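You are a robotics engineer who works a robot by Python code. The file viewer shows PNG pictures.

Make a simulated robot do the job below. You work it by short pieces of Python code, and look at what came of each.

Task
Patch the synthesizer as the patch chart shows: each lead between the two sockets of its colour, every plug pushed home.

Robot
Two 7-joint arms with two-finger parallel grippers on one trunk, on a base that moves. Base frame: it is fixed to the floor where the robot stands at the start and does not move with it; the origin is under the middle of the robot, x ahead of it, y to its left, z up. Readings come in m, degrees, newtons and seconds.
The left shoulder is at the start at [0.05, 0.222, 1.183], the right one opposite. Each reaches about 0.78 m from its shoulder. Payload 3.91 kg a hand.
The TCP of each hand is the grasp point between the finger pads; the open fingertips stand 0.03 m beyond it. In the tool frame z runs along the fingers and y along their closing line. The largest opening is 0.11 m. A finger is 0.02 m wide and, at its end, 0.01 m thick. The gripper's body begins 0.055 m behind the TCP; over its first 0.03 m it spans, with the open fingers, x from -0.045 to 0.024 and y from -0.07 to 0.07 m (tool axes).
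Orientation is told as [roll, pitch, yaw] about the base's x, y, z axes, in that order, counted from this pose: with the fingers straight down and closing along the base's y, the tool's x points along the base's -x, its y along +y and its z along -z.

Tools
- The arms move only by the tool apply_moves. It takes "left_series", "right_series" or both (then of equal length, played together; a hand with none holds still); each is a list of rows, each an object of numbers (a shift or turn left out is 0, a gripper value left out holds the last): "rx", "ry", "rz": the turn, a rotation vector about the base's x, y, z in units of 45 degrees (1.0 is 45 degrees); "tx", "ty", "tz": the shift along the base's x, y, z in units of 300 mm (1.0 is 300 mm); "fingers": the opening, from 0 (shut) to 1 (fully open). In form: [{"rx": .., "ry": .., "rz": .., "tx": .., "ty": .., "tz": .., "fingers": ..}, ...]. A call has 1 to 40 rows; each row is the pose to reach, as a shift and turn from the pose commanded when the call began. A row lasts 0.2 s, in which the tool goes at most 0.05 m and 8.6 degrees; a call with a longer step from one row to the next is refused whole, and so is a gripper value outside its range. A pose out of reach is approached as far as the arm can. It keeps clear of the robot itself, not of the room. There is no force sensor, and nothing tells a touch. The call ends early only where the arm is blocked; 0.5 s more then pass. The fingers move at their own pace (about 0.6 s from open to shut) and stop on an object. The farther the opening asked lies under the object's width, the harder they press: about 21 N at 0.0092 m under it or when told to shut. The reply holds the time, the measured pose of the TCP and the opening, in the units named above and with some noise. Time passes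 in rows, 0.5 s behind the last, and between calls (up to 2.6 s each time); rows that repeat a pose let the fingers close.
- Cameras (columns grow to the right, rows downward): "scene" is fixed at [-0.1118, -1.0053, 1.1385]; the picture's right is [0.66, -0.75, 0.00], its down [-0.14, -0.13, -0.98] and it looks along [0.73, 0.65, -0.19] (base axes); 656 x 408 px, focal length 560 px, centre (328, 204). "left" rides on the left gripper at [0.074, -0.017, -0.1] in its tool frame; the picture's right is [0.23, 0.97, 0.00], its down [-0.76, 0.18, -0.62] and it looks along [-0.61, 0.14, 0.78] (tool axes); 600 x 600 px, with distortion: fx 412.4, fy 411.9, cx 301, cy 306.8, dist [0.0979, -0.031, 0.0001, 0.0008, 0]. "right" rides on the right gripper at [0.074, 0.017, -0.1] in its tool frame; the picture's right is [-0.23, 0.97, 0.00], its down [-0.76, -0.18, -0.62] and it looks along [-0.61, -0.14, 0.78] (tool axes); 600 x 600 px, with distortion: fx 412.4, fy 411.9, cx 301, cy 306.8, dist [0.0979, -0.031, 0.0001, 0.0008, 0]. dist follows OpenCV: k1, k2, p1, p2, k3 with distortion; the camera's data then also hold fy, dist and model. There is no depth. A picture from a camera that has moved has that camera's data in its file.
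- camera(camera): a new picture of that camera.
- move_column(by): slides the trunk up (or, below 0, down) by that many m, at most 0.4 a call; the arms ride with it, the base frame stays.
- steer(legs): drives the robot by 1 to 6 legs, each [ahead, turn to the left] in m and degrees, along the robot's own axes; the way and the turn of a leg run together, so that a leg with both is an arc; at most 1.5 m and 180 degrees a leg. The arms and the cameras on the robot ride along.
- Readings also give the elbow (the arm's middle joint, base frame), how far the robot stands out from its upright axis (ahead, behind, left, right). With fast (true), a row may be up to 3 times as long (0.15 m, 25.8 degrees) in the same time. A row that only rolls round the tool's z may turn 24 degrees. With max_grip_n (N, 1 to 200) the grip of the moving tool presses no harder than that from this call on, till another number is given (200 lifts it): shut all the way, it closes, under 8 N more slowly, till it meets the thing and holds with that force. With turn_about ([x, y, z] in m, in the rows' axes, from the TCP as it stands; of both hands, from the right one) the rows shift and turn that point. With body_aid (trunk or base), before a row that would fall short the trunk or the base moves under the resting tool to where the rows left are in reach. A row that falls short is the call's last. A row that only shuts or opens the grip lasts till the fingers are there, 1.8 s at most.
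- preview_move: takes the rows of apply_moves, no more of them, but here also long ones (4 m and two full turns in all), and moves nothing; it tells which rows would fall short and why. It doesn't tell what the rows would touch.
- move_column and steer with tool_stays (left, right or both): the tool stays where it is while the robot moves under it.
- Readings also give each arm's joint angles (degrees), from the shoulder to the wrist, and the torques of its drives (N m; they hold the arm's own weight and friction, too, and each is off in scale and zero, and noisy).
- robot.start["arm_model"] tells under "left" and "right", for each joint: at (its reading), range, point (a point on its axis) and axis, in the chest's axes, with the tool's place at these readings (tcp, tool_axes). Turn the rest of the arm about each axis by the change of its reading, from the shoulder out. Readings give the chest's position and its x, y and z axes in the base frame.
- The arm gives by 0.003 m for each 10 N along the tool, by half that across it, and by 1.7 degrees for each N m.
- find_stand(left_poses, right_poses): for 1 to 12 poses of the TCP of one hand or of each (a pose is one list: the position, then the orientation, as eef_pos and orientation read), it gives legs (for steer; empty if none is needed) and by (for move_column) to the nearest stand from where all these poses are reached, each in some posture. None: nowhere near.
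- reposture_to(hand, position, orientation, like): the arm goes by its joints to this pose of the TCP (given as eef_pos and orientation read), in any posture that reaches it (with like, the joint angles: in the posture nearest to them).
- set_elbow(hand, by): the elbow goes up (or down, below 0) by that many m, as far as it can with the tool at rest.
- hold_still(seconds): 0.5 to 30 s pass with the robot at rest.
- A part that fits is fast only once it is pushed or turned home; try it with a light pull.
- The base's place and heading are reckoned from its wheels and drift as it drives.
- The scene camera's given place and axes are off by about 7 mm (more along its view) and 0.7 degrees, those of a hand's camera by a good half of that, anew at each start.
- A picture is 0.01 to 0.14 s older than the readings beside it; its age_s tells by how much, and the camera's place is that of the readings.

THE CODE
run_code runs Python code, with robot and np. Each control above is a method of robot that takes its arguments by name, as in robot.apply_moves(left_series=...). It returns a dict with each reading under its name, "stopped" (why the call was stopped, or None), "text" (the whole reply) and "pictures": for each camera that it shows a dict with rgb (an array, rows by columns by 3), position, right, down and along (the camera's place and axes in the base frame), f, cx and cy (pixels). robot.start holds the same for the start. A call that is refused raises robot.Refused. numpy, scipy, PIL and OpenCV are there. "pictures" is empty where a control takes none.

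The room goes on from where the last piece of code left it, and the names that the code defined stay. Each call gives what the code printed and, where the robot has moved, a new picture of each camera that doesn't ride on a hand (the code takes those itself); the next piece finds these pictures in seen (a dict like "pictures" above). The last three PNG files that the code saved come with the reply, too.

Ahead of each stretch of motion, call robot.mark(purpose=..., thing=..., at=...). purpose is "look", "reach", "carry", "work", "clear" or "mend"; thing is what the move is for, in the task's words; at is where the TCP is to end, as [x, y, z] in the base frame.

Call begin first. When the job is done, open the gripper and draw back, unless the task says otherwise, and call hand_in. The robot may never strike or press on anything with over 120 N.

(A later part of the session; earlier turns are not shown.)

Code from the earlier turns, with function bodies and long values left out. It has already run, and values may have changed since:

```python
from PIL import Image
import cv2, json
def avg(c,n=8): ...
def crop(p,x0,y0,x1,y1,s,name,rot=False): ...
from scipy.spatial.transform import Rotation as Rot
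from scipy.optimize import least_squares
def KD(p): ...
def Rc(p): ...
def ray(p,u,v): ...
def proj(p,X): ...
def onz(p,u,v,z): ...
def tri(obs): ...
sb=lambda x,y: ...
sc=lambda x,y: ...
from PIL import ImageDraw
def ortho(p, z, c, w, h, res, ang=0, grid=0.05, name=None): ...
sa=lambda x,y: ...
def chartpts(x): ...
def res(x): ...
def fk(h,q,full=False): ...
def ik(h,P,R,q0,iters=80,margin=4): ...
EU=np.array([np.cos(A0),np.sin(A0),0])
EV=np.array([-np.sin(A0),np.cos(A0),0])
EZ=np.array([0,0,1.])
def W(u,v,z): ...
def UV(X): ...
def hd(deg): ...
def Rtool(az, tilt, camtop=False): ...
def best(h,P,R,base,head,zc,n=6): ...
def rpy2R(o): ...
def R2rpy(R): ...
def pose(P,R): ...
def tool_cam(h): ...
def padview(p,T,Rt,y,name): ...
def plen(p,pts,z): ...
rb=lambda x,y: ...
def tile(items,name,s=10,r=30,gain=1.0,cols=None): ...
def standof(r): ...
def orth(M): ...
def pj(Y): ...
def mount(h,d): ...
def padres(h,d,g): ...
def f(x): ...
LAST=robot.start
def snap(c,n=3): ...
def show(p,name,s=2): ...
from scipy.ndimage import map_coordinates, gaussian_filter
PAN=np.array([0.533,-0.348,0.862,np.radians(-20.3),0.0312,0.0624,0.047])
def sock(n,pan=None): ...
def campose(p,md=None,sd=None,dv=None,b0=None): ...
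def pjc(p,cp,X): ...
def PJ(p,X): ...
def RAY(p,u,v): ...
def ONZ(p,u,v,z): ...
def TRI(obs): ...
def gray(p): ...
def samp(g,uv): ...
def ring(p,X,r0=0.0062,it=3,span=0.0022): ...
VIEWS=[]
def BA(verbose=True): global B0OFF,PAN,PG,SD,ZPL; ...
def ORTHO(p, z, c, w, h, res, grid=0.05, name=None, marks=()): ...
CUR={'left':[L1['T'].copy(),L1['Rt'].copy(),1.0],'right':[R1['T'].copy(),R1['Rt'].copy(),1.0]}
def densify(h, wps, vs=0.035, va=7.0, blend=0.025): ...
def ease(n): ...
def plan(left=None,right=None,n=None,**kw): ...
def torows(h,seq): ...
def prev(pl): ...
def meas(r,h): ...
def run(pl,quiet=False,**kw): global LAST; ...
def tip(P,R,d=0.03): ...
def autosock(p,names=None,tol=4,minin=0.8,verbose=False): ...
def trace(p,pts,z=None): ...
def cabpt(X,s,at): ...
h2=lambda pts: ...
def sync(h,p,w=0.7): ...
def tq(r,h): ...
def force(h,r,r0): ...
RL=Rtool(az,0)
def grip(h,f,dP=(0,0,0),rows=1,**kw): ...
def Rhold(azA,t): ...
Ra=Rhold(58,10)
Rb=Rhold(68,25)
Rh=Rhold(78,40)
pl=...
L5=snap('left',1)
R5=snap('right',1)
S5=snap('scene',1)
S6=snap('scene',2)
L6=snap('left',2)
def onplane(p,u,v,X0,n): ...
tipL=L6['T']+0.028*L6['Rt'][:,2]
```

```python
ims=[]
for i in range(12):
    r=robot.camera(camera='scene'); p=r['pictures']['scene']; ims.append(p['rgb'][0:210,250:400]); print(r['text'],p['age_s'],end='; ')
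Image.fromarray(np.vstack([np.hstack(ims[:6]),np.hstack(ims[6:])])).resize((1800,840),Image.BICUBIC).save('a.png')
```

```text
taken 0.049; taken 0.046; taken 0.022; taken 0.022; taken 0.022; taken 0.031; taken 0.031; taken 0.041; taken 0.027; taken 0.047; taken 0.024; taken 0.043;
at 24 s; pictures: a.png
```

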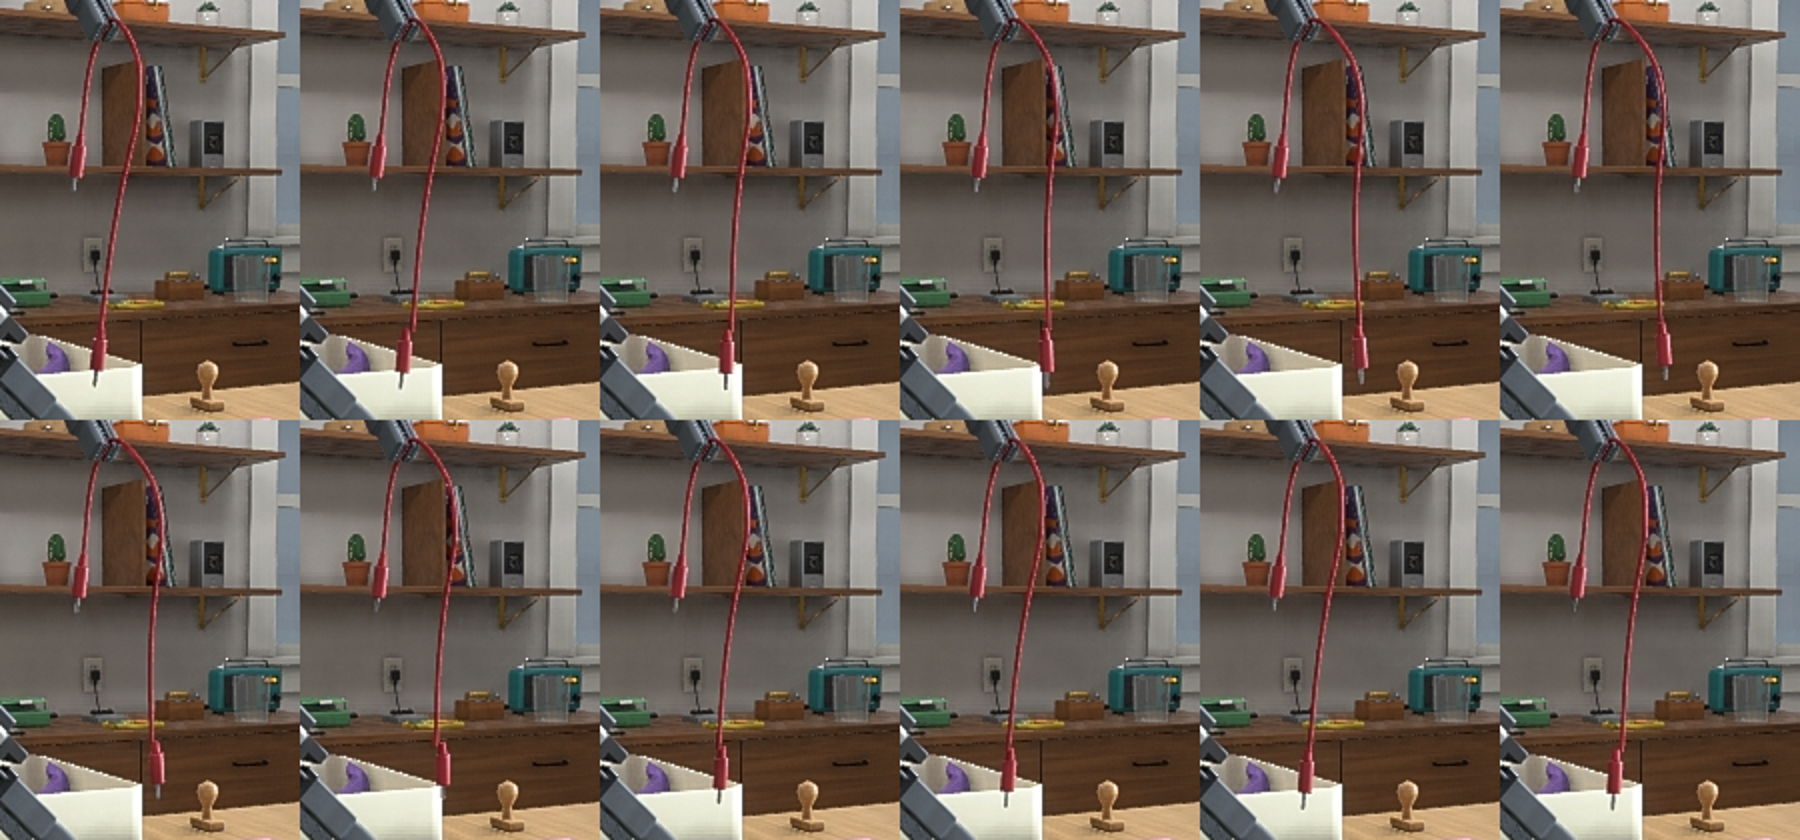

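```python
def redx(p,y0=168,y1=182):
    a=p['rgb'][y0:y1,280:360].astype(float); m=(a[...,0]>1.9*a[...,1])&(a[...,0]>1.5*a[...,2])&(a[...,2]>0.95*a[...,1])&(a[...,0]>90)
    return 280+np.nonzero(m)[1].mean() if m.any() else np.nan
xs=[]
for i in range(50):
    p=robot.camera(camera='scene')['pictures']['scene']; xs.append(redx(p))
print(np.round(xs,1))
```

```text
[321.6 317.6 313.2 309.2 307.3 309.2 314.7 319.  323.1 323.3 321.3 317.2 312.6 308.9 307.4 309.4 313.6 320.  323.2 323.7 322.1 316.3 311.3 307.8 307.3 310.2
 315.3 320.  323.8 323.7 321.1 316.1 311.1 307.3 307.  310.2 315.4 320.1 323.7 324.4 322.2 316.  310.6 307.  306.6 310.5 315.4 320.8 323.8 324.2]
at 32 s; pictures: none, as the robot has not moved
```

```python
Bt=onplane(S6,315.5,192.5,tipL,L6['Rt'][:,1]); print(UV(Bt))
sync('left',L6,0.8)
dz=Bt[2]-PAN[2]+0.003; P0=CUR['left'][0]
pl=plan(left=[(P0-[0,0,dz-0.012],None,0,0.03),(P0-[0,0,dz],None,0,0.004)])
robot.mark(purpose='mend',thing='red lead',at=[float(x) for x in pl['left'][-1][0]])
r=run(pl)
ims=[];ims2=[]
for i in range(5):
    p=snap('right',1); ims.append(p['rgb'][20:320,200:500][::-1,::-1]); q=snap('scene',1); ims2.append(cv2.resize(q['rgb'][200:300,265:365],(300,300),interpolation=cv2.INTER_CUBIC))
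Image.fromarray(np.vstack([np.hstack(ims),np.hstack(ims2)])).save('a.png')
```

```text
[ 0.6629 -0.1582  0.9816]
left t 34.0 uv [ 0.6573 -0.1035  1.1677] err mm [ 2.3 -2.2  0. ] deg [ 0.04  0.   -0.12] w 0.0032 q [123.7, 58.2, -94.5, 102.3, -62.6, 69.7, -6.2] elbow [0.56 0.27 1.21]
at 34 s; pictures: scene, a.png
```

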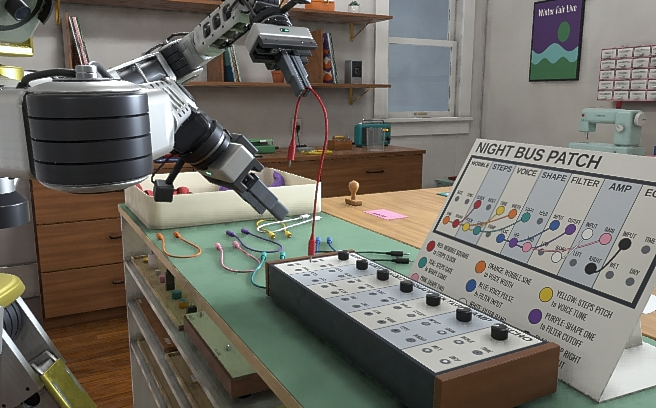

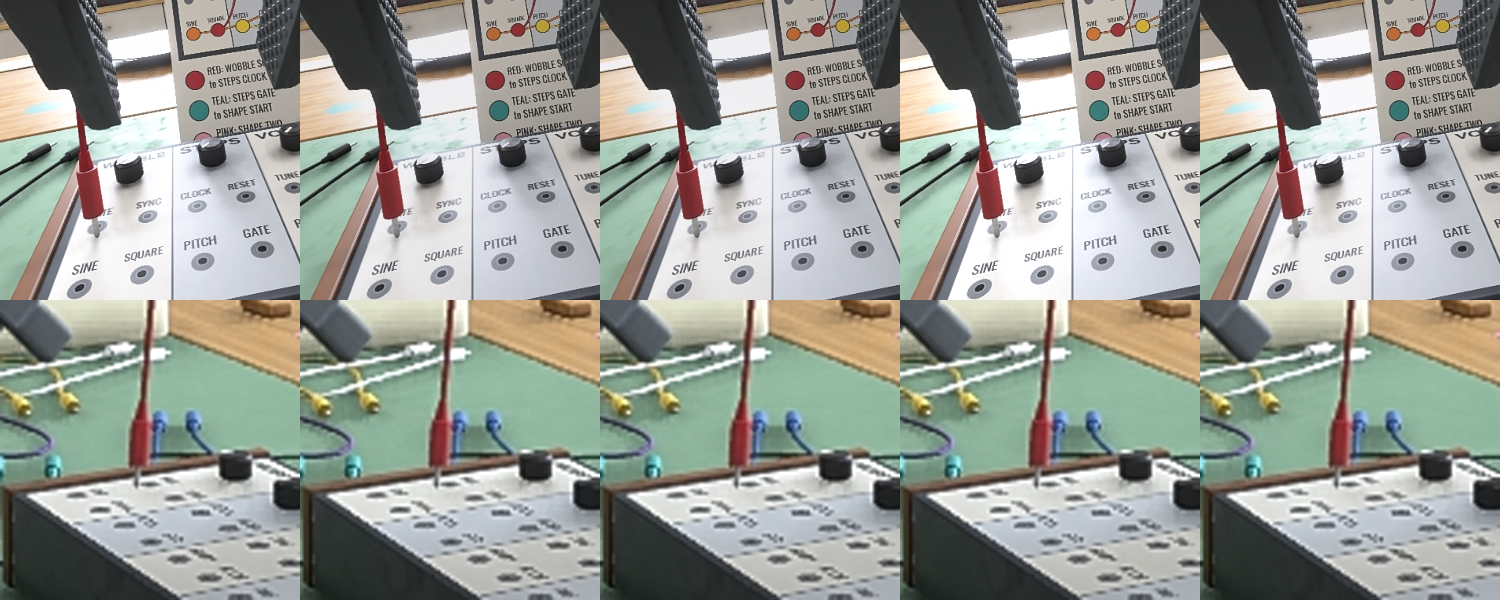

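```python
SH=dict(rp=0.00175,lp=0.014,rb=0.0058,lb=0.026,r1=0.0045,r2=0.003,lr=0.012)
def axis(ab,a0=EZ):
    e1=np.cross(EV,a0);e1/=np.linalg.norm(e1); e2=np.cross(a0,e1); a=a0+ab[0]*e1+ab[1]*e2; return a/np.linalg.norm(a)
def plugpts(X,a,C,sh=None):
    # outline samples: 3D point, 3D neighbour along the outline, kind
    sh=sh or SH; w=C-X; w=w-(w@a)*a; d=np.linalg.norm(w); w=w/d; b=np.cross(a,w); P=[];Q=[];K=[]
    def side(t0,t1,ra,rb_,n,k):
        for s in (1,-1):
            for f in np.linspace(0,1,n):
                t=t0+f*(t1-t0); r=ra+f*(rb_-ra); c=r/d; e=c*w+s*np.sqrt(1-c*c)*b
                P.append(X+t*a+r*e); Q.append(P[-1]+s*1e-4*(a+e*(rb_-ra)/(t1-t0))); K.append(k)
    lp,lb=sh['lp'],sh['lb']; el=((C-X)@a-lp)/d
    side(0.002,lp-0.0015-max(el,0)*sh['rb'],sh['rp'],sh['rp'],8,0)
    side(lp+0.001,lp+lb-0.001,sh['rb'],sh['rb'],18,1)
    dr=(sh['r2']-sh['r1'])/sh['lr']; side(lp+lb+0.003,lp+lb+sh['lr']-0.001,sh['r1']+0.003*dr,sh['r2']-0.001*dr,6,2)
    sg=1 if el>0 else -1
    for ph in np.radians(np.linspace(-62,62,13)):
        e=sg*np.cos(ph)*w+np.sin(ph)*b; P.append(X+lp*a+sh['rb']*e); Q.append(P[-1]+1e-4*(-sg*np.sin(ph)*w+np.cos(ph)*b)); K.append(3)
    return np.array(P),np.array(Q),np.array(K)
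def hidden(P,C,T,Rt,wd,m=0.0008):
    # is the line of sight from C to P cut by a finger of the hand at (T,Rt)?
    s=np.linspace(0.0,0.45,90)[None,:,None]; L=P[:,None]+s*((C-P)/np.linalg.norm(C-P,axis=1)[:,None])[:,None]*0.3
    Y=(L-T)@Rt; ay=np.abs(Y[...,1])-wd/2
    f=(np.abs(Y[...,0])<0.0105+m)&(ay>0.0008-m)&(ay<np.where(Y[...,2]>0,0.011,0.015))&(Y[...,2]<0.03+m)&(Y[...,2]>-0.06)
    return f.any(1)
def edges(p,cp,X,a,span,occ=None):
    P,Q,K=plugpts(X,a,cp[0]); u=pjc(p,cp,P); t=pjc(p,cp,Q)-u; t/=np.linalg.norm(t,axis=1)[:,None]; n=np.c_[t[:,1],-t[:,0]]
    ss=np.arange(-span-1.5,span+1.51,0.25); uv=u[:,None]+n[:,None]*ss[None,:,None]
    if 'f3' not in p: p['f3']=p['rgb'].astype(float)
    I=np.stack([sum(samp(p['f3'][...,c],uv+k*t[:,None]) for k in (-0.7,0,0.7))/3 for c in range(3)],2)
    G=np.linalg.norm(gaussian_filter(I,(0,1.6,0),order=(0,1,0),mode='nearest'),axis=2)*4
    Gw=G*np.exp(-0.5*(ss/(1.2*span))**2)*(np.abs(ss)<=span); j=Gw.argmax(1); amp=G[np.arange(len(j)),j]
    w=np.clip(G-0.6*amp[:,None],0,None)*(np.abs(np.arange(len(ss))[None]-j[:,None])<=5); off=(w*ss).sum(1)/(w.sum(1)+1e-9)
    ok=(amp>9)&(np.abs(ss[j])<span-0.1)&(u[:,0]>2)&(u[:,1]>2)&(u[:,0]<p['rgb'].shape[1]-3)&(u[:,1]<p['rgb'].shape[0]-3)
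    if occ is not None: ok&=~hidden(P,cp[0],*occ)
    return u+n*off[:,None],n,ok,K,amp
def fitplug(views,X,a,occ=None,prior=None,spans=(5,3,2,1.3,1.3),free=(),name=None,kinds=(0,1,2,3)):
    X=np.array(X,float); a=np.array(a,float); cps=[p.get('cp') or campose(p) for p in views]; sh=dict(SH)
    for sp in spans:
        E=[edges(p,cp,X,a,sp if p['h']!='scene' else max(1.2,sp*0.5),occ) for p,cp in zip(views,cps)]
        def f(x,parts=False):
            X1=X+x[:3]; a1=axis(x[3:5],a); s1=dict(SH); s1.update({k:SH[k]+x[5+i] for i,k in enumerate(free)}); r=[]
            for p,cp,(e,n,ok,K,amp) in zip(views,cps,E):
                P,_,_=plugpts(X1,a1,cp[0],s1); d=((pjc(p,cp,P)-e)*n).sum(1); o=ok&np.isin(K,kinds)
                r.append(d[o] if parts else (d/0.4*np.where(K==2,0.5,1)*np.minimum(1,amp/25))[o])
            if parts: return r
            r.append(x[:5]/np.array([0.01,0.01,0.01,0.3,0.3])); r.append(x[5:]/0.003)
            if prior: r.append(np.atleast_1d(prior(X1,a1)))
            return np.concatenate(r)
        s=least_squares(f,np.zeros(5+len(free)),x_scale=np.r_[[1e-3]*3,0.02,0.02,[1e-3]*len(free)],loss='cauchy' if sp<2.5 else 'soft_l1',f_scale=1.0); rr=f(s.x,True)
        X=X+s.x[:3]; a=axis(s.x[3:5],a)
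        for i,k in enumerate(free): SH[k]+=s.x[5+i]
    cov=np.linalg.inv(s.jac.T@s.jac); B=np.stack([EU,EV,EZ])
    info=dict(n=[len(x) for x in rr],med=[round(float(np.median(np.abs(x))),2) if len(x) else None for x in rr],sig=(np.sqrt(np.diag(B@cov[:3,:3]@B.T))*1000).round(2).tolist(),siga=np.degrees(np.sqrt(np.diag(cov)[3:5])).round(1).tolist())
    if name: drawplug(views,X,a,name,E)
    return X,a,info
def drawplug(views,X,a,name,E=None,extra=()):
    ims=[]
    for i,p in enumerate(views):
        cp=p.get('cp') or campose(p); P,_,K=plugpts(X,a,cp[0]); u=pjc(p,cp,P); c=pjc(p,cp,X+0.02*a)[0]; f=p['f']/np.linalg.norm(X-cp[0]); r=int(max(20,f*0.04)); s=760/(2*r)
        x0,y0=int(c[0])-r,int(c[1])-r; im=Image.fromarray(p['rgb']).crop((x0,y0,x0+2*r,y0+2*r)).resize((760,760),Image.BICUBIC); d=ImageDraw.Draw(im); z=lambda q:((q[0]-x0+.5)*s,(q[1]-y0+.5)*s)
        for j,q in enumerate(u):
            x,y=z(q); d.ellipse([x-1.5,y-1.5,x+1.5,y+1.5],fill=(0,255,0) if E is None or E[i][2][j] else (255,0,255))
        for q,col in [(X,(0,255,255))]+[(e,(255,255,0)) for e in extra]:
            x,y=z(pjc(p,cp,q)[0]); d.line([x-6,y,x+6,y],fill=col); d.line([x,y-6,x,y+6],fill=col)
        ims.append(np.array(im.rotate(180) if p['h']=='right' else im))
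    Image.fromarray(np.hstack(ims)).save(name)
def tilt(a): return np.degrees([np.arctan2(a@EU,a[2]),np.arctan2(a@EV,a[2])]).round(1)
R7=snap('right',3);S7=snap('scene',4);L7=snap('left',2)
autosock(R7);autosock(L7);autosock(L6); print(len(R7['obs']),len(L7['obs']),len(L6['obs']))
VIEWS+= [p for p in (R7,L7,L6) if len(p['obs'])>=4]; BA()
X0=ONZ(R7,500-96.5,320-237,PAN[2]); print(UV(X0))
X,a,info=fitplug([R7,S7],X0,axis([0.05,0]),prior=lambda X,a:(X[2]-PAN[2])/0.0005,free=('rb','lp','rp','r1','r2'),name='a.png')
print(UV(X),tilt(a),info,SH)
```

```text
16 11 5
[('left', 14, 0.06, 0.12), ('right', 5, 0.12, 0.21), ('right', 12, 0.1, 0.26), ('scene', 41, 0.15, 0.57), ('left', 9, 0.09, 0.29), ('right', 17, 0.09, 0.32), ('left', 4, 0.07, 0.14), ('right', 16, 0.06, 0.15), ('left', 11, 0.05, 0.12), ('left', 5, 0.08, 0.16)]
R [-5.83 -2.58  5.48 -1.41  4.23  6.85] +- [0.46 0.24 0.71 0.98 1.12 0.96]
L [-0.12 -2.84  5.38 -3.07 -6.75 -0.99] +- [0.54 0.3  0.76 1.2  1.36 1.25]
S [ -6.39  15.2    0.68  -0.67  -2.9  -17.05] +- [1.82 1.48 1.27 0.99 1.65 1.31]
PAN [ 528.86 -352.88  860.72 -365.59   30.5    60.87   45.96] +- [0.43 0.36 0.61 1.11 0.08 0.14 0.1 ]
b0 [-0.6   2.38 -9.48] +- [0.94 1.28 1.61]
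pad [ 9.91 56.19 30.12  0.38] +- [0.1  0.34 0.47 0.42]
zplug [807.74] +- [0.74]
[ 0.6551 -0.1522  0.8607]
[ 0.6545 -0.1531  0.8607] [ 4.7 -0.5] {'n': [75, 77], 'med': [0.12, 0.32], 'sig': [0.44, 0.14, 0.49], 'siga': [1.0, 0.3]} {'rp': np.float64(0.001596175333854222), 'lp': np.float64(0.013622315145778925), 'rb': np.float64(0.005830153024608797), 'lb': 0.026, 'r1': np.float64(0.0040997812597474296), 'r2': np.float64(0.0023026971606669687), 'lr': 0.012}
at 34 s; pictures: a.png
```

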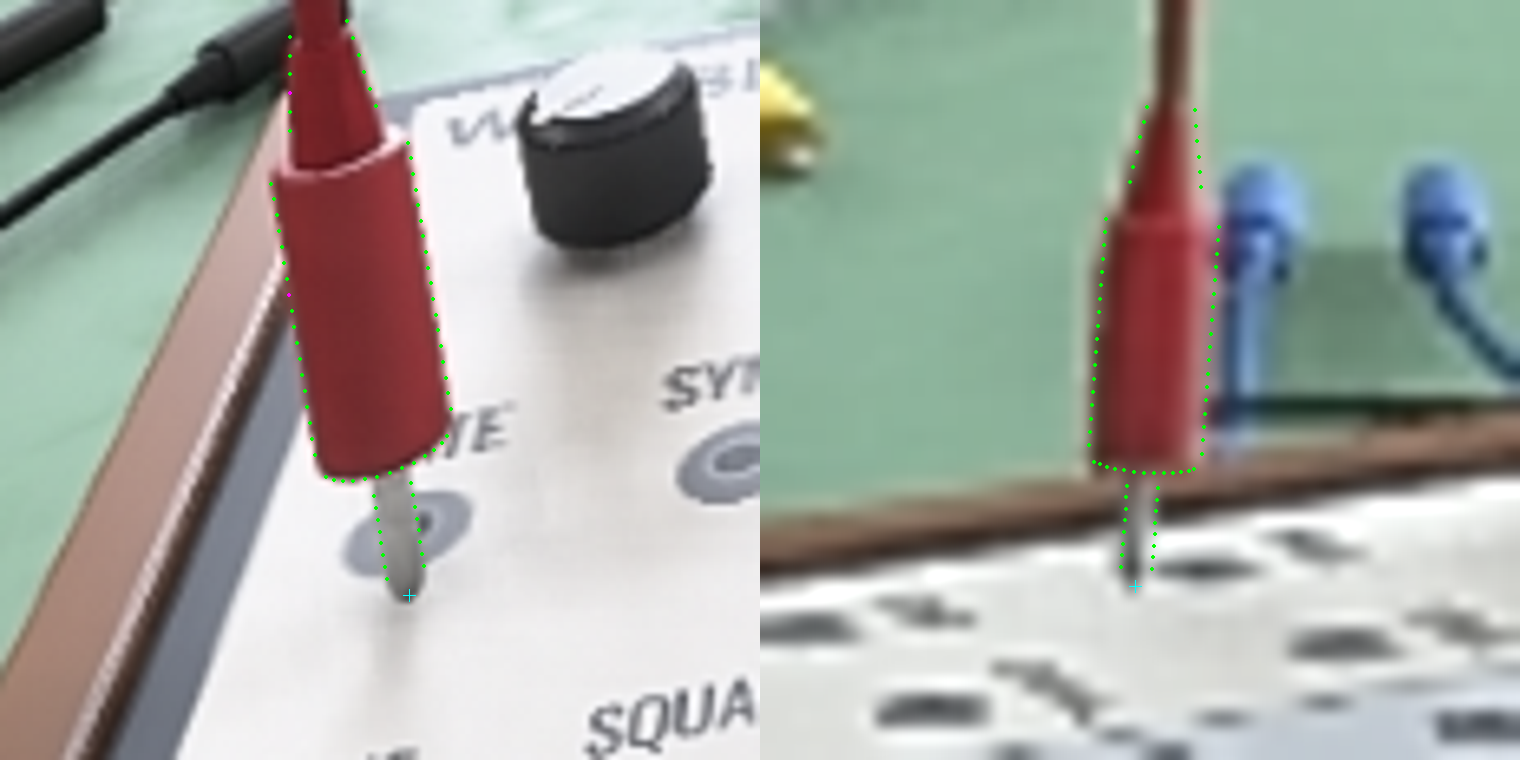

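```python
SH.update(lp=0.014,rp=0.00168,rb=0.0059,r1=0.0043,r2=0.0025)
def align(a,b):
    c=np.cross(a,b); s=np.linalg.norm(c)
    return np.eye(3) if s<1e-9 else Rot.from_rotvec(c/s*np.arctan2(s,a@b)).as_matrix()
def grasppose(X,a,az=-12,th=45,z0=0.022,up=0.0305):
    R=align(EZ,a)@Rtool(az,th); return X+up*a-z0*R[:,2],R
sync('right',R7,1.0)
Pg,Rg=grasppose(X,a)
pl=plan(right=[(Pg-0.04*Rg[:,2],Rg,0.36),(Pg,Rg,0.3,0.016)])
robot.mark(purpose='reach',thing='red lead plug',at=[float(x) for x in Pg])
r=run(pl)
R8=snap('right',2);S8=snap('scene',3); autosock(R8); print(len(R8['obs']))
show(R8,'a.png',1.6); crop(S8,240,170,360,280,8,'b.png')
```

```text
right t 36.1 uv [ 0.643  -0.1559  0.9063] err mm [ 0.1 -0.2 -1.6] deg [ 0.22 -0.02 -0.09] w 0.0331 q [81.5, 6.4, -92.5, 93.2, -132.4, 62.4, -119.3] elbow [ 0.35 -0.41  1.07]
6
at 36 s; pictures: scene, a.png, b.png
```

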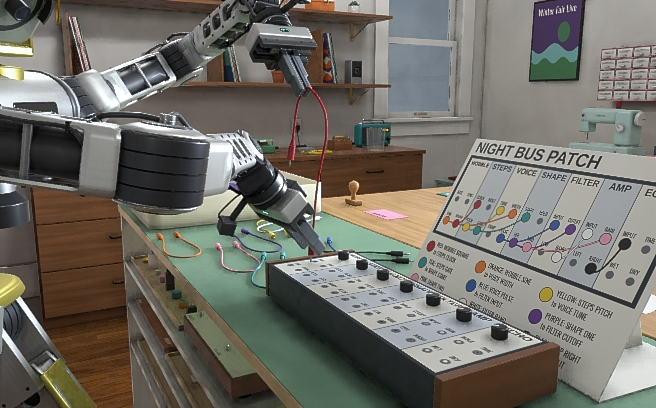

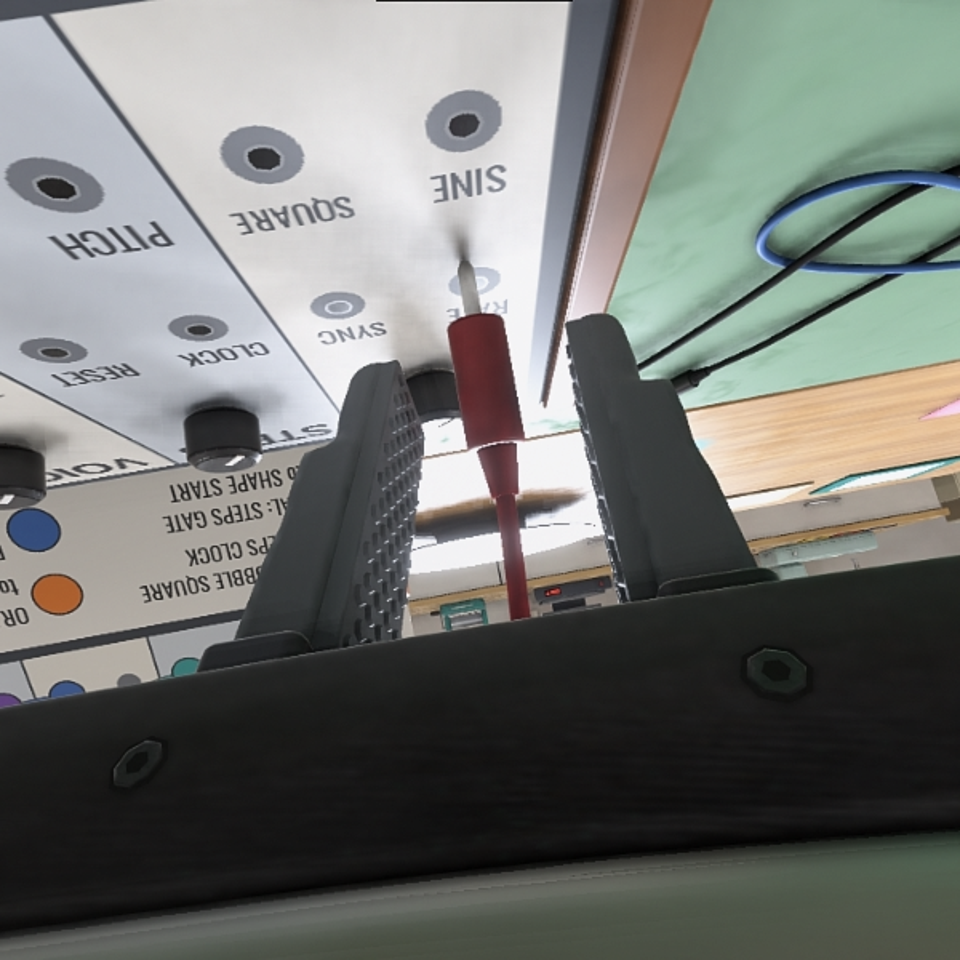

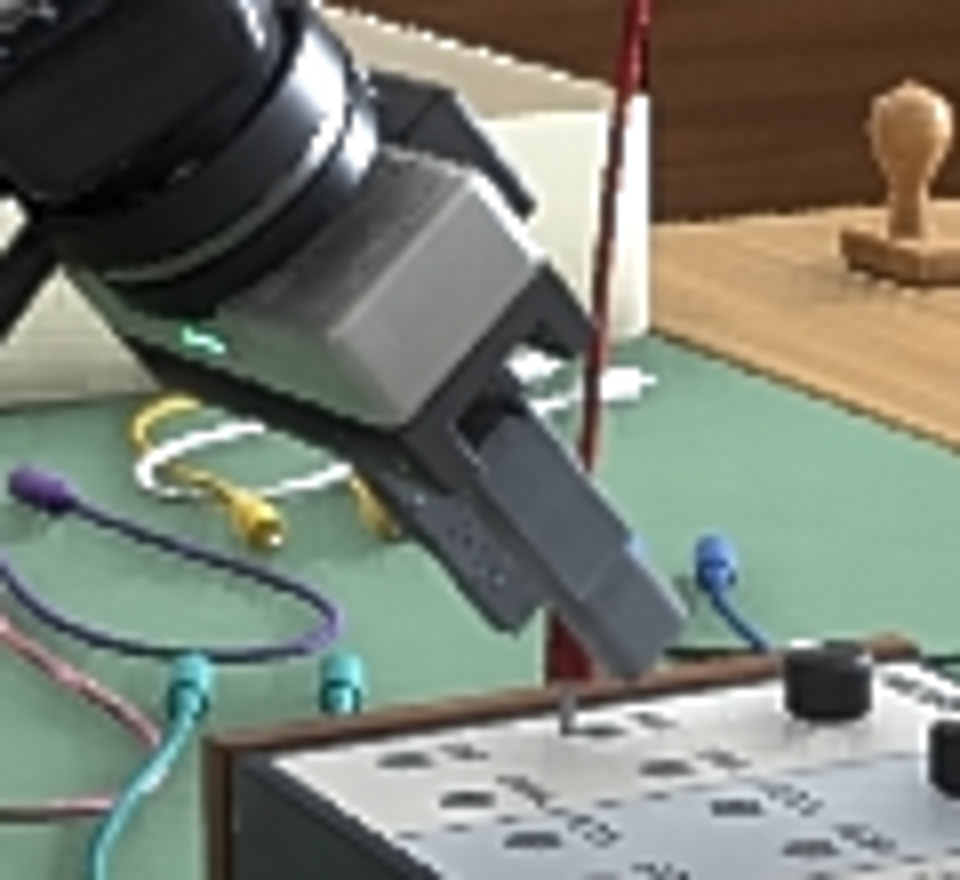

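```python
VIEWS.append(R8); BA()
def toolpose(p): dv=p.get('dv',np.zeros(6)); return p['T']+dv[:3],Rot.from_rotvec(dv[3:]).as_matrix()@p['Rt']
def intool(p,X,a):
    T,R=toolpose(p); x=R.T@(X-T); b=R.T@a; t=-x[0]/b[0]
    return dict(tip=(x*1000).round(1).tolist(),theta=round(float(np.degrees(np.arctan2(-b[0],-b[2]))),1),side=round(float(np.degrees(np.arcsin(b[1]))),1),up=round(float(t*1000),1),z0=round(float((x[2]+t*b[2])*1000),1),y=round(float((x[1]+t*b[1])*1000),2))
X,a,info=fitplug([R8,R7,S7],X,a,free=('rb','rp','r1','r2'),name='a.png')
print(UV(X),tilt(a),info,SH,intool(R8,X,a))
print([ (p['dv']*1000).round(1) for p in VIEWS if 'dv' in p])
```

```text
[('left', 14, 0.06, 0.12), ('right', 5, 0.12, 0.23), ('right', 12, 0.1, 0.27), ('scene', 41, 0.15, 0.55), ('left', 9, 0.09, 0.29), ('right', 17, 0.09, 0.34), ('left', 4, 0.07, 0.12), ('right', 16, 0.06, 0.17), ('left', 11, 0.05, 0.12), ('left', 5, 0.08, 0.16), ('right', 6, 0.1, 0.21)]
R [-5.8  -2.5   5.33 -1.02  4.2   6.96] +- [0.43 0.23 0.64 0.92 1.01 0.91]
L [-0.13 -2.83  5.23 -2.88 -6.47 -0.88] +- [0.52 0.29 0.7  1.19 1.34 1.23]
S [ -6.78  14.46   0.59  -0.53  -2.92 -16.92] +- [1.78 1.36 1.25 0.97 1.65 1.3 ]
PAN [ 528.97 -352.93  860.48 -365.66   30.54   60.93   46.  ] +- [0.42 0.33 0.57 1.07 0.07 0.12 0.09]
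b0 [-0.65  2.68 -9.6 ] +- [0.93 1.23 1.58]
pad [ 9.92 56.24 30.1   0.34] +- [0.1  0.32 0.47 0.41]
zplug [807.6] +- [0.71]
[ 0.6543 -0.1533  0.8605] [ 4.7 -0.5] {'n': [77, 75, 77], 'med': [0.11, 0.2, 0.28], 'sig': [0.3, 0.04, 0.08], 'siga': [0.6, 0.1]} {'rp': np.float64(0.001678884724897349), 'lp': 0.014, 'rb': np.float64(0.00587220483226031), 'lb': 0.026, 'r1': np.float64(0.004151018431727586), 'r2': np.float64(0.002252031823215538), 'lr': 0.012} {'tip': [22.3, -0.3, 43.3], 'theta': 45.1, 'side': 0.2, 'up': 31.6, 'z0': 21.0, 'y': -0.22}
[array([ 0.5,  0.2, -0.2,  0.1, -0.3,  0.2]), array([-0.8, -0.2,  0.2,  0.1, -0. , -0.6]), array([-0.1, -0.3, -0.4,  0.1,  0.3, -0.4]), array([ 0.1,  0.3, -0. ,  0.3, -0.1,  0.2]), array([ 0. ,  0.2,  0. , -0.1,  0. ,  0.3]), array([-0.2,  0.2,  0.1,  0.1,  0. ,  0.1]), array([0. , 0.2, 0.1, 0. , 0.1, 0.3]), array([ 0.2, -1. , -0. , -0.5, -0.2,  0.3]), array([ 0.3, -0.2, -0.3,  0.3, -0.4,  0.2]), array([-0.1,  0.3,  0.6, -0.3, -0.2, -0.2])]
at 36 s; pictures: none, as the robot has not moved
```

```python
sync('right',R8,1.0)
r=grip('right',0.0,rows=2)
R9=snap('right',2); autosock(R9)
def relock(p,sig=0.0012):
    # this view's hand pose from the sockets it sees
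    if not p.get('obs'): p['dv']=np.zeros(6); return None
    X=np.array([sock(k) for k in p['obs']]); U=np.array(list(p['obs'].values()))
    f=lambda dv:np.r_[((pjc(p,campose(p,dv=dv),X)-U)/0.12).ravel(),dv/np.r_[[sig]*3,[0.001]*3]]
    s=least_squares(f,np.zeros(6),x_scale=1e-3,loss='soft_l1',f_scale=2); p['dv']=s.x; return len(X),(s.x*1000).round(1).tolist(),round(float(np.abs(s.fun[:-6]).max()*0.12),2)
print(relock(R9)); S9=snap('scene',3)
T,R=toolpose(R9); occ=(T,R,LAST['right_width']+0.002)
X,a,info=fitplug([R9,S9],X,a,occ=occ,name='a.png')
print(UV(X),tilt(a),info,intool(R9,X,a))
```

```text
right t 36.8 uv [ 0.6431 -0.1561  0.9061] err mm [-0.3 -0.5 -1.8] deg [ 0.02  0.14 -0.1 ] w 0.0104 q [81.5, 6.4, -92.5, 93.2, -132.4, 62.4, -119.3] elbow [ 0.35 -0.41  1.07]
(6, [-0.2, 0.1, 0.3, -0.4, -0.3, -0.4], 0.23)
[ 0.6549 -0.1533  0.8606] [ 3.1 -0.5] {'n': [53, 36], 'med': [0.15, 0.25], 'sig': [0.44, 0.05, 0.17], 'siga': [1.5, 0.2]} {'tip': [21.6, 0.0, 43.3], 'theta': 43.5, 'side': 0.4, 'up': 31.4, 'z0': 20.5, 'y': 0.22}
at 37 s; pictures: scene, a.png
```

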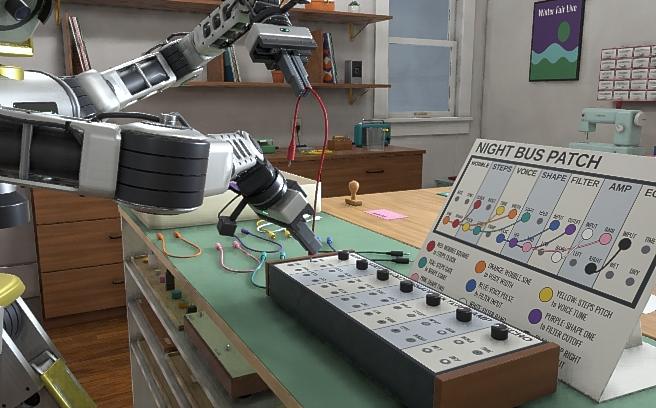

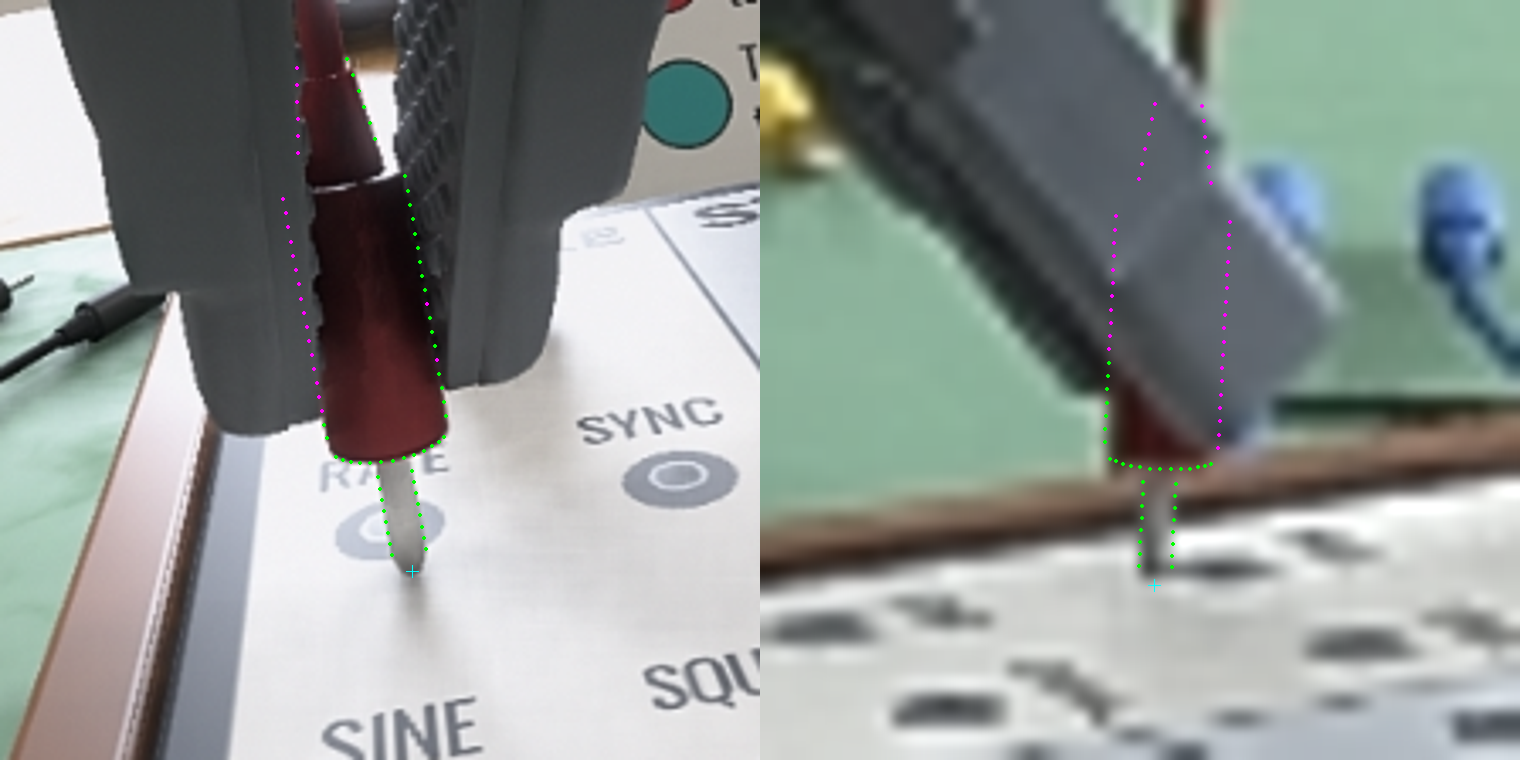

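```python
HP=dict(tip=np.array([0.0219,0,0.0433]),th=44.3)
def holdpose(tipW,az=-12):
    R=Rtool(az,HP['th']); return np.array(tipW)-R@HP['tip'],R
def plugnow(p):
    T,R=toolpose(p); t=np.radians(HP['th']); return T+R@HP['tip'],R@np.array([-np.sin(t),0,-np.cos(t)])
sync('right',R9,1.0)
tg=sock('T2'); P1,R1_=holdpose(X+[0,0,0.012]+0.25*(tg-X)); P2,R2_=holdpose(tg+[0,0,0.012]-0.15*(tg-X)); P3,R3_=holdpose(tg+[0,0,0.005])
pl=plan(right=[(CUR['right'][0]+[0,0,0.006],None,0,0.008),(P1,R1_,0,0.015),(P2,R2_,0,0.02),(P3,R3_,0,0.012)],left=[(CUR['left'][0]-[0,0,0.025],None,0)])
robot.mark(purpose='carry',thing='red lead plug',at=[float(x) for x in P3])
r=run(pl)
def check(name,img='a.png',useS=True,n=2):
    global RV,SV
    RV=snap('right',n);SV=snap('scene',3); autosock(RV); rl=relock(RV); T,R=toolpose(RV); X0,a0=plugnow(RV)
    occ=(T,R,LAST['right_width']+0.002)
    pri=lambda X,a:[(R.T@a)[1]/0.01,(R.T@(X+0.03*a-T))[1]/0.0003,np.degrees(np.arctan2(-(R.T@a)[0],-(R.T@a)[2])-np.radians(HP['th']))/1.5]
    X,a,info=fitplug([RV,SV] if useS else [RV],X0,a0,occ=occ,prior=pri,spans=(3,2,1.3,1.3))
    drawplug([RV,SV],X,a,img,extra=[sock(name)])
    print('lock',rl,info); print('tip-socket mm',(UV(X-sock(name))*1000).round(2),'pred',(UV(X0-sock(name))*1000).round(2),'tilt',tilt(a),intool(RV,X,a))
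    return X,a
X,a=check('T2')
```

```text
left t 38.7 uv [ 0.6564 -0.1027  1.1422] err mm [ 1.4 -1.4 -0.5] deg [ 0.04  0.   -0.02] w 0.0032 q [123.2, 59.8, -97.6, 105.5, -63.8, 66.0, -6.4] elbow [0.56 0.28 1.2 ]
right t 38.7 uv [ 0.6482 -0.2143  0.9118] err mm [-0.1  0.1  0. ] deg [-0.03  0.21  0.03] w 0.0104 q [82.0, 15.3, -93.0, 96.3, -134.1, 57.1, -122.8] elbow [ 0.33 -0.45  1.07]
lock (6, [0.2, -0.8, 0.4, 2.5, -0.7, 0.1], 0.23) {'n': [55, 36], 'med': [0.15, 0.12], 'sig': [0.24, 0.05, 0.14], 'siga': [1.0, 0.1]}
tip-socket mm [-0.11  0.07  5.46] pred [-0.35  0.01  5.38] tilt [-0.1  0.4] {'tip': [21.7, 0.0, 43.4], 'theta': 44.1, 'side': 0.3, 'up': 31.1, 'z0': 21.0, 'y': 0.18}
at 39 s; pictures: scene, a.png
```

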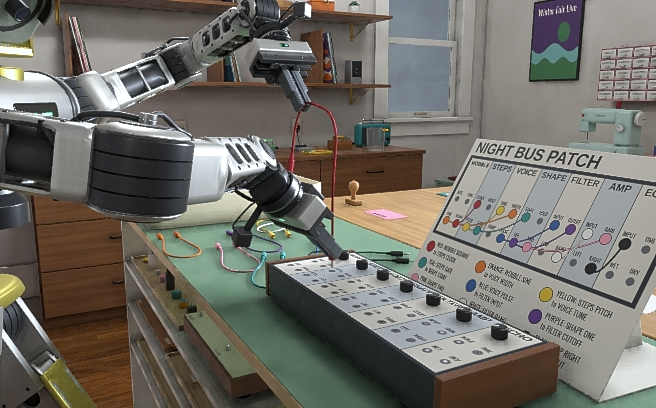

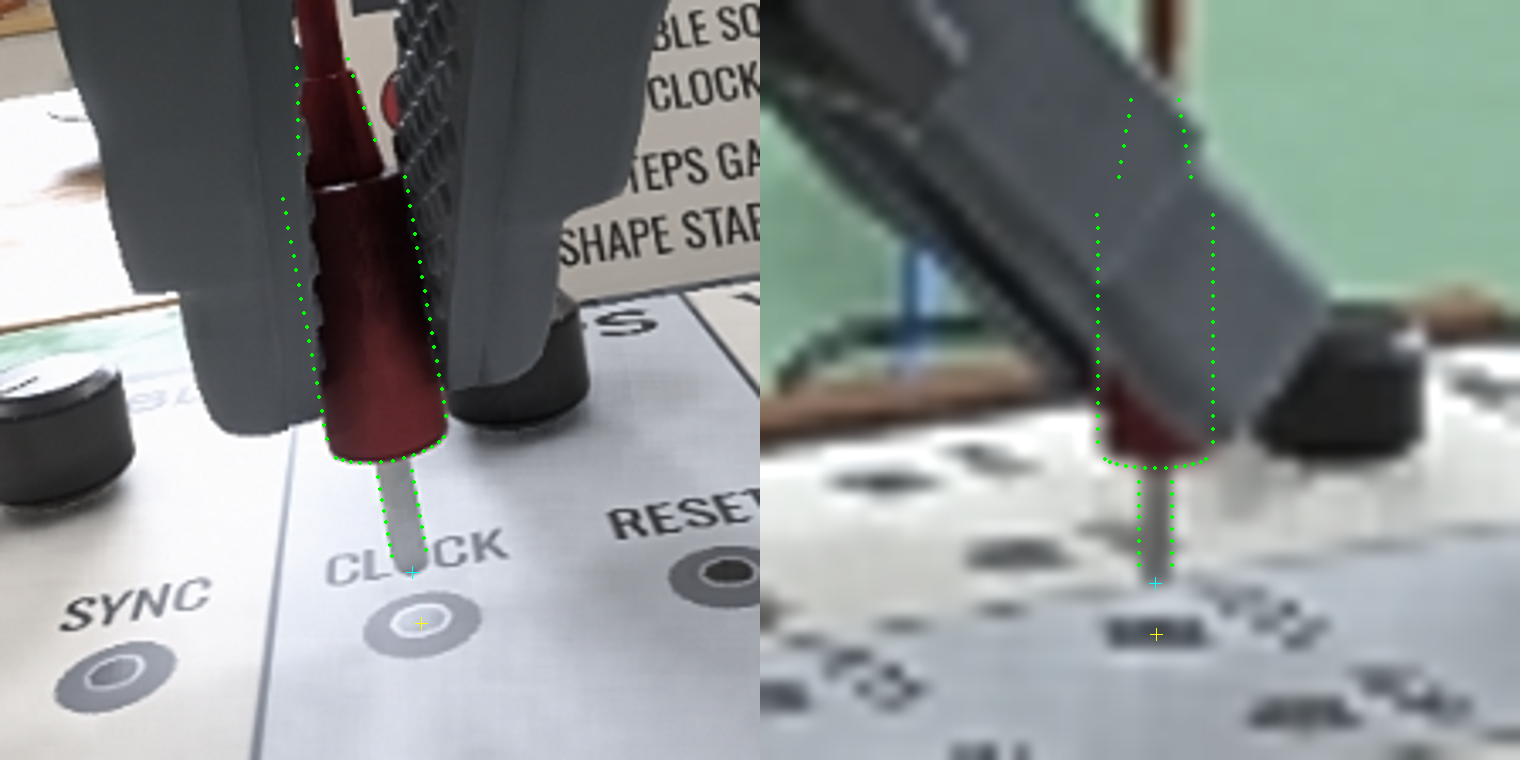

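```python
r0=LAST; e=sock('T2')-X; e[2]=0
Pz=CUR['right'][0]+e-[0,0,X[2]-PAN[2]]   # commanded TCP with the tip at panel level
robot.mark(purpose='work',thing='red lead plug',at=[float(x) for x in Pz-[0,0,0.014]])
pl=plan(right=[(Pz-[0,0,0.007],None,0,0.004)])
r=run(pl); print(force('right',r,r0))
X,a=check('T2')
```

```text
right t 40.1 uv [ 0.6481 -0.2148  0.9001] err mm [-0.3 -0.3  0.8] deg [-0.16 -0.07 -0.14] w 0.0104 q [80.8, 15.3, -93.7, 96.0, -136.2, 56.3, -122.0] elbow [ 0.33 -0.45  1.06]
[ 2.4153 -1.1337  3.7539]
lock (5, [0.4, 0.7, -0.8, -0.3, 0.1, -0.4], 0.2) {'n': [54, 36], 'med': [0.17, 0.22], 'sig': [0.27, 0.05, 0.14], 'siga': [1.0, 0.2]}
tip-socket mm [-0.04 -0.01 -4.42] pred [ 0.04 -0.04 -4.6 ] tilt [-0.2  0.4] {'tip': [21.8, 0.0, 43.1], 'theta': 44.3, 'side': 0.3, 'up': 31.2, 'z0': 20.8, 'y': 0.19}
at 40 s; pictures: scene, a.png
```

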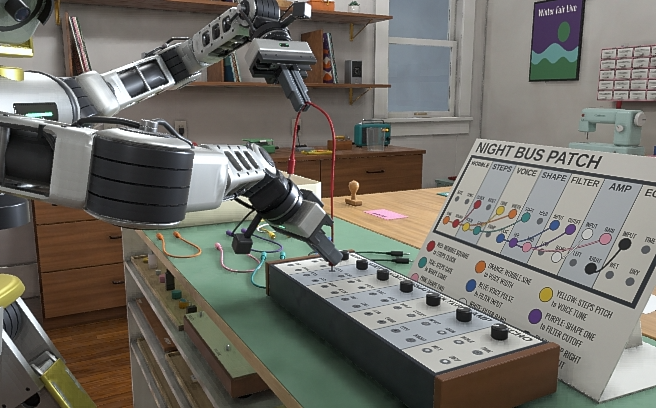

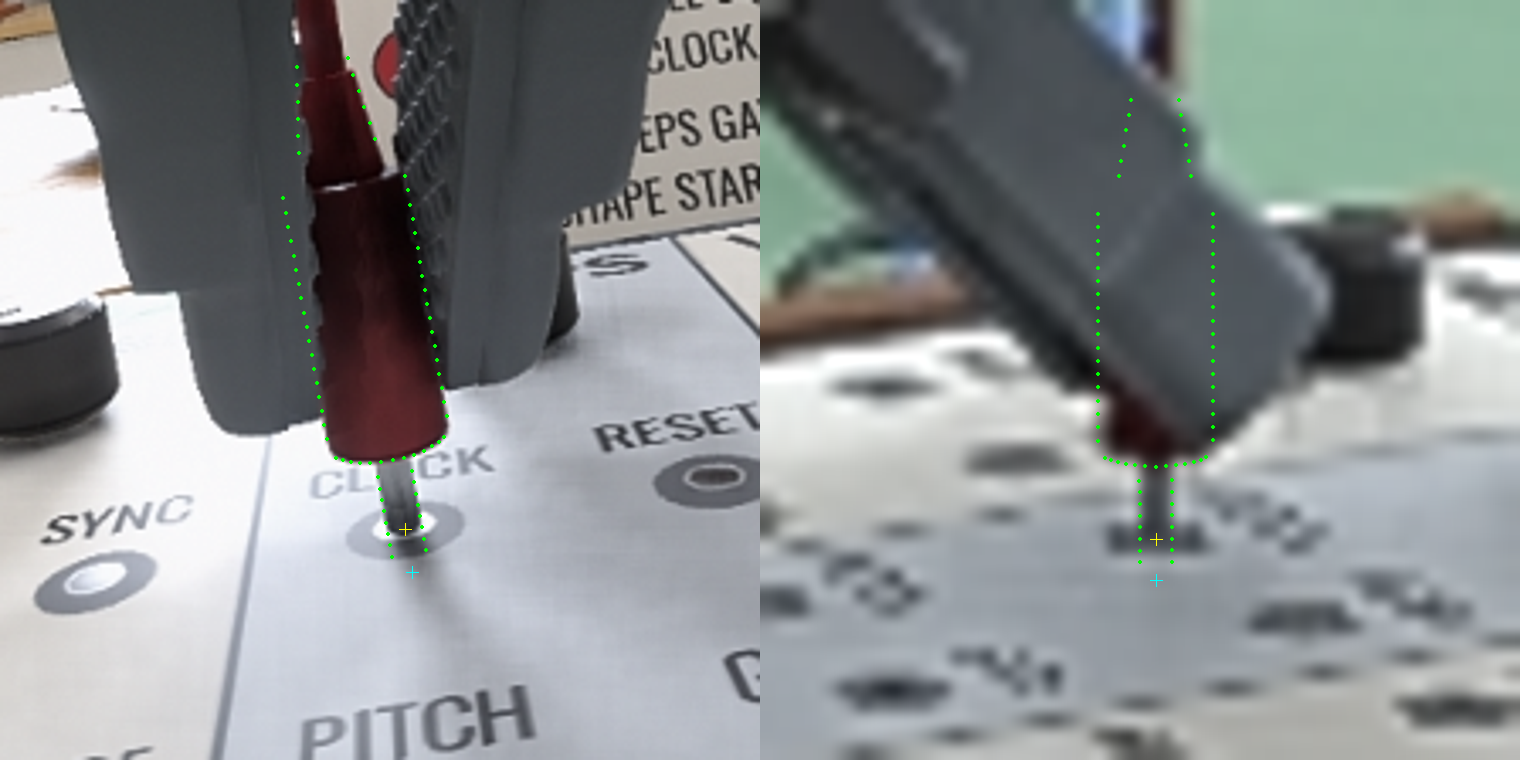

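```python
print(UV(RV['T']),UV(toolpose(RV)[0]),UV(CUR['right'][0]))
r1=LAST
pl=plan(right=[(Pz-[0,0,0.017],None,0,0.004)])
r=run(pl); print(force('right',r,r0),force('right',r,r1))
X,a=check('T2'); print(UV(RV['T']),UV(toolpose(RV)[0]),UV(CUR['right'][0]))
```

```text
[ 0.6481 -0.2152  0.9029] [ 0.6483 -0.2143  0.9021] [ 0.6485 -0.2145  0.8993]
right t 41.5 uv [ 0.6478 -0.2148  0.8962] err mm [-0.6 -0.3  6.9] deg [-0.17 -0.47  0.23] w 0.0104 q [80.1, 15.2, -94.0, 95.7, -137.3, 55.7, -121.7] elbow [ 0.33 -0.45  1.06]
[-0.6528 -1.5674 11.0214] [-3.1229 -0.424   7.3198]
lock (4, [-0.0, -0.5, 0.7, -0.7, 0.2, 0.4], 0.07) {'n': [50, 24], 'med': [0.27, 0.41], 'sig': [0.58, 0.11, 0.18], 'siga': [1.3, 0.2]}
tip-socket mm [  0.71   0.01 -10.07] pred [  0.14  -0.09 -10.05] tilt [-0.9  0.3] {'tip': [21.5, 0.0, 43.7], 'theta': 43.9, 'side': 0.2, 'up': 31.0, 'z0': 21.4, 'y': 0.12}
[ 0.6479 -0.2139  0.8959] [ 0.6481 -0.2144  0.8966] [ 0.6485 -0.2145  0.8893]
at 41 s; pictures: scene, a.png
```

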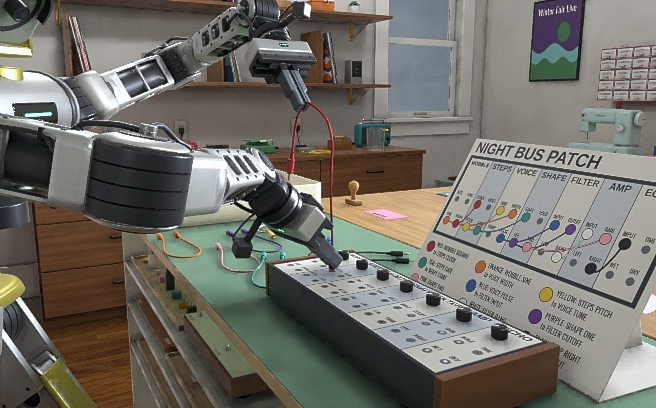

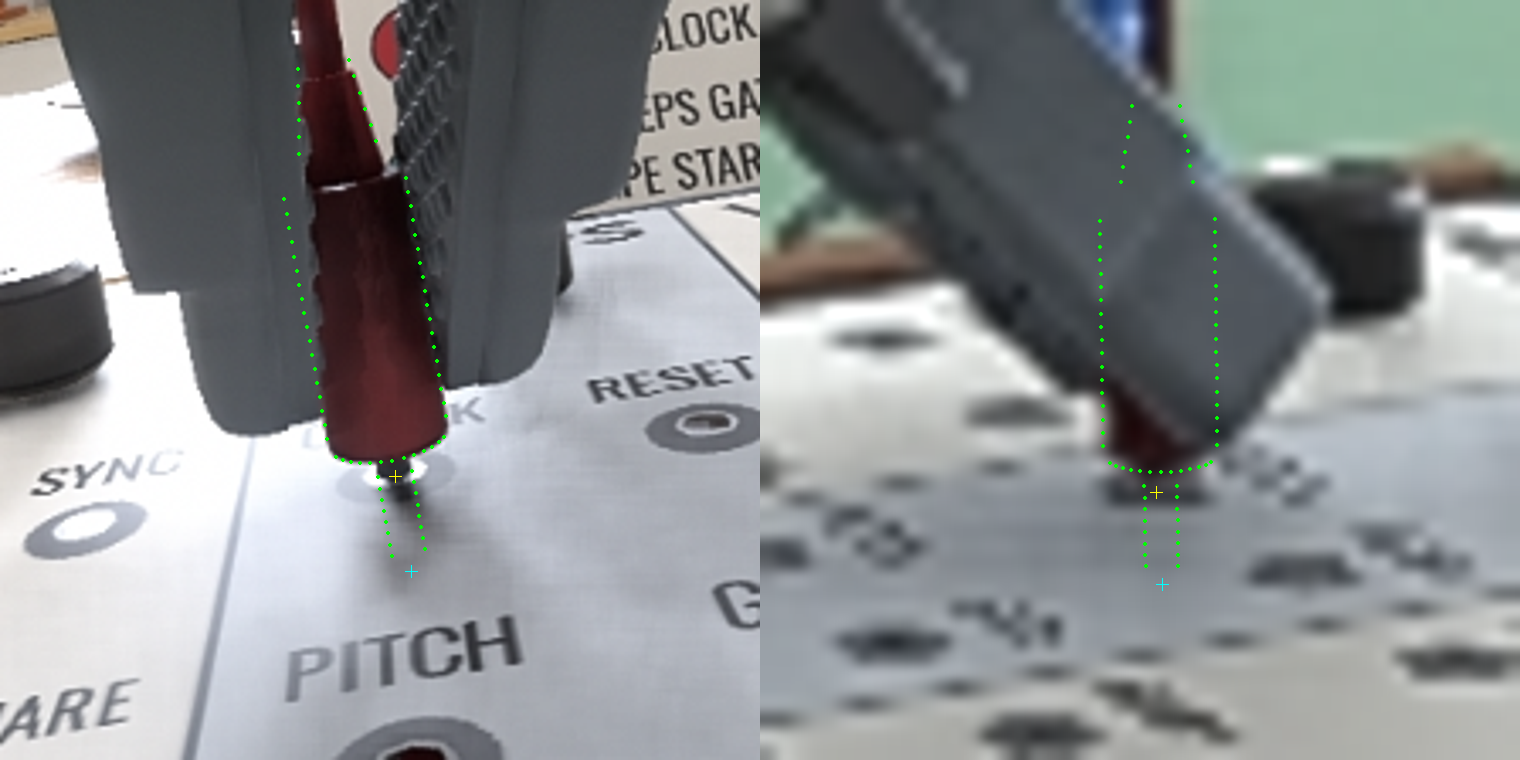

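```python
r1=LAST
pl=plan(right=[(Pz-[0,0,0.023],None,0,0.003)])
r=run(pl); print(force('right',r,r0),force('right',r,r1),r['chest position'])
X,a=check('T2'); print(UV(RV['T']),UV(toolpose(RV)[0]),UV(CUR['right'][0]))
```

```text
right t 42.2 uv [ 0.6476 -0.2148  0.8918] err mm [-0.8 -0.2  8.5] deg [-0.28 -0.66 -0.14] w 0.0104 q [79.6, 15.2, -94.3, 95.5, -138.0, 55.2, -121.4] elbow [ 0.33 -0.45  1.06]
[-2.496  -2.1771 15.2494] [-1.9166 -0.5808  4.2575] [0.139, -0.0955, 1.1127]
lock None {'n': [34, 25], 'med': [0.19, 0.56], 'sig': [0.69, 0.12, 0.23], 'siga': [1.3, 0.3]}
tip-socket mm [ -2.18   0.39 -14.24] pred [  0.23   0.4  -15.37] tilt [-0.8  0.5] {'tip': [22.8, 0.3, 40.8], 'theta': 44.2, 'side': 0.4, 'up': 32.7, 'z0': 17.4, 'y': 0.56}
[ 0.6481 -0.2139  0.8912] [ 0.6481 -0.2139  0.8912] [ 0.6485 -0.2145  0.8833]
at 42 s; pictures: scene, a.png
```

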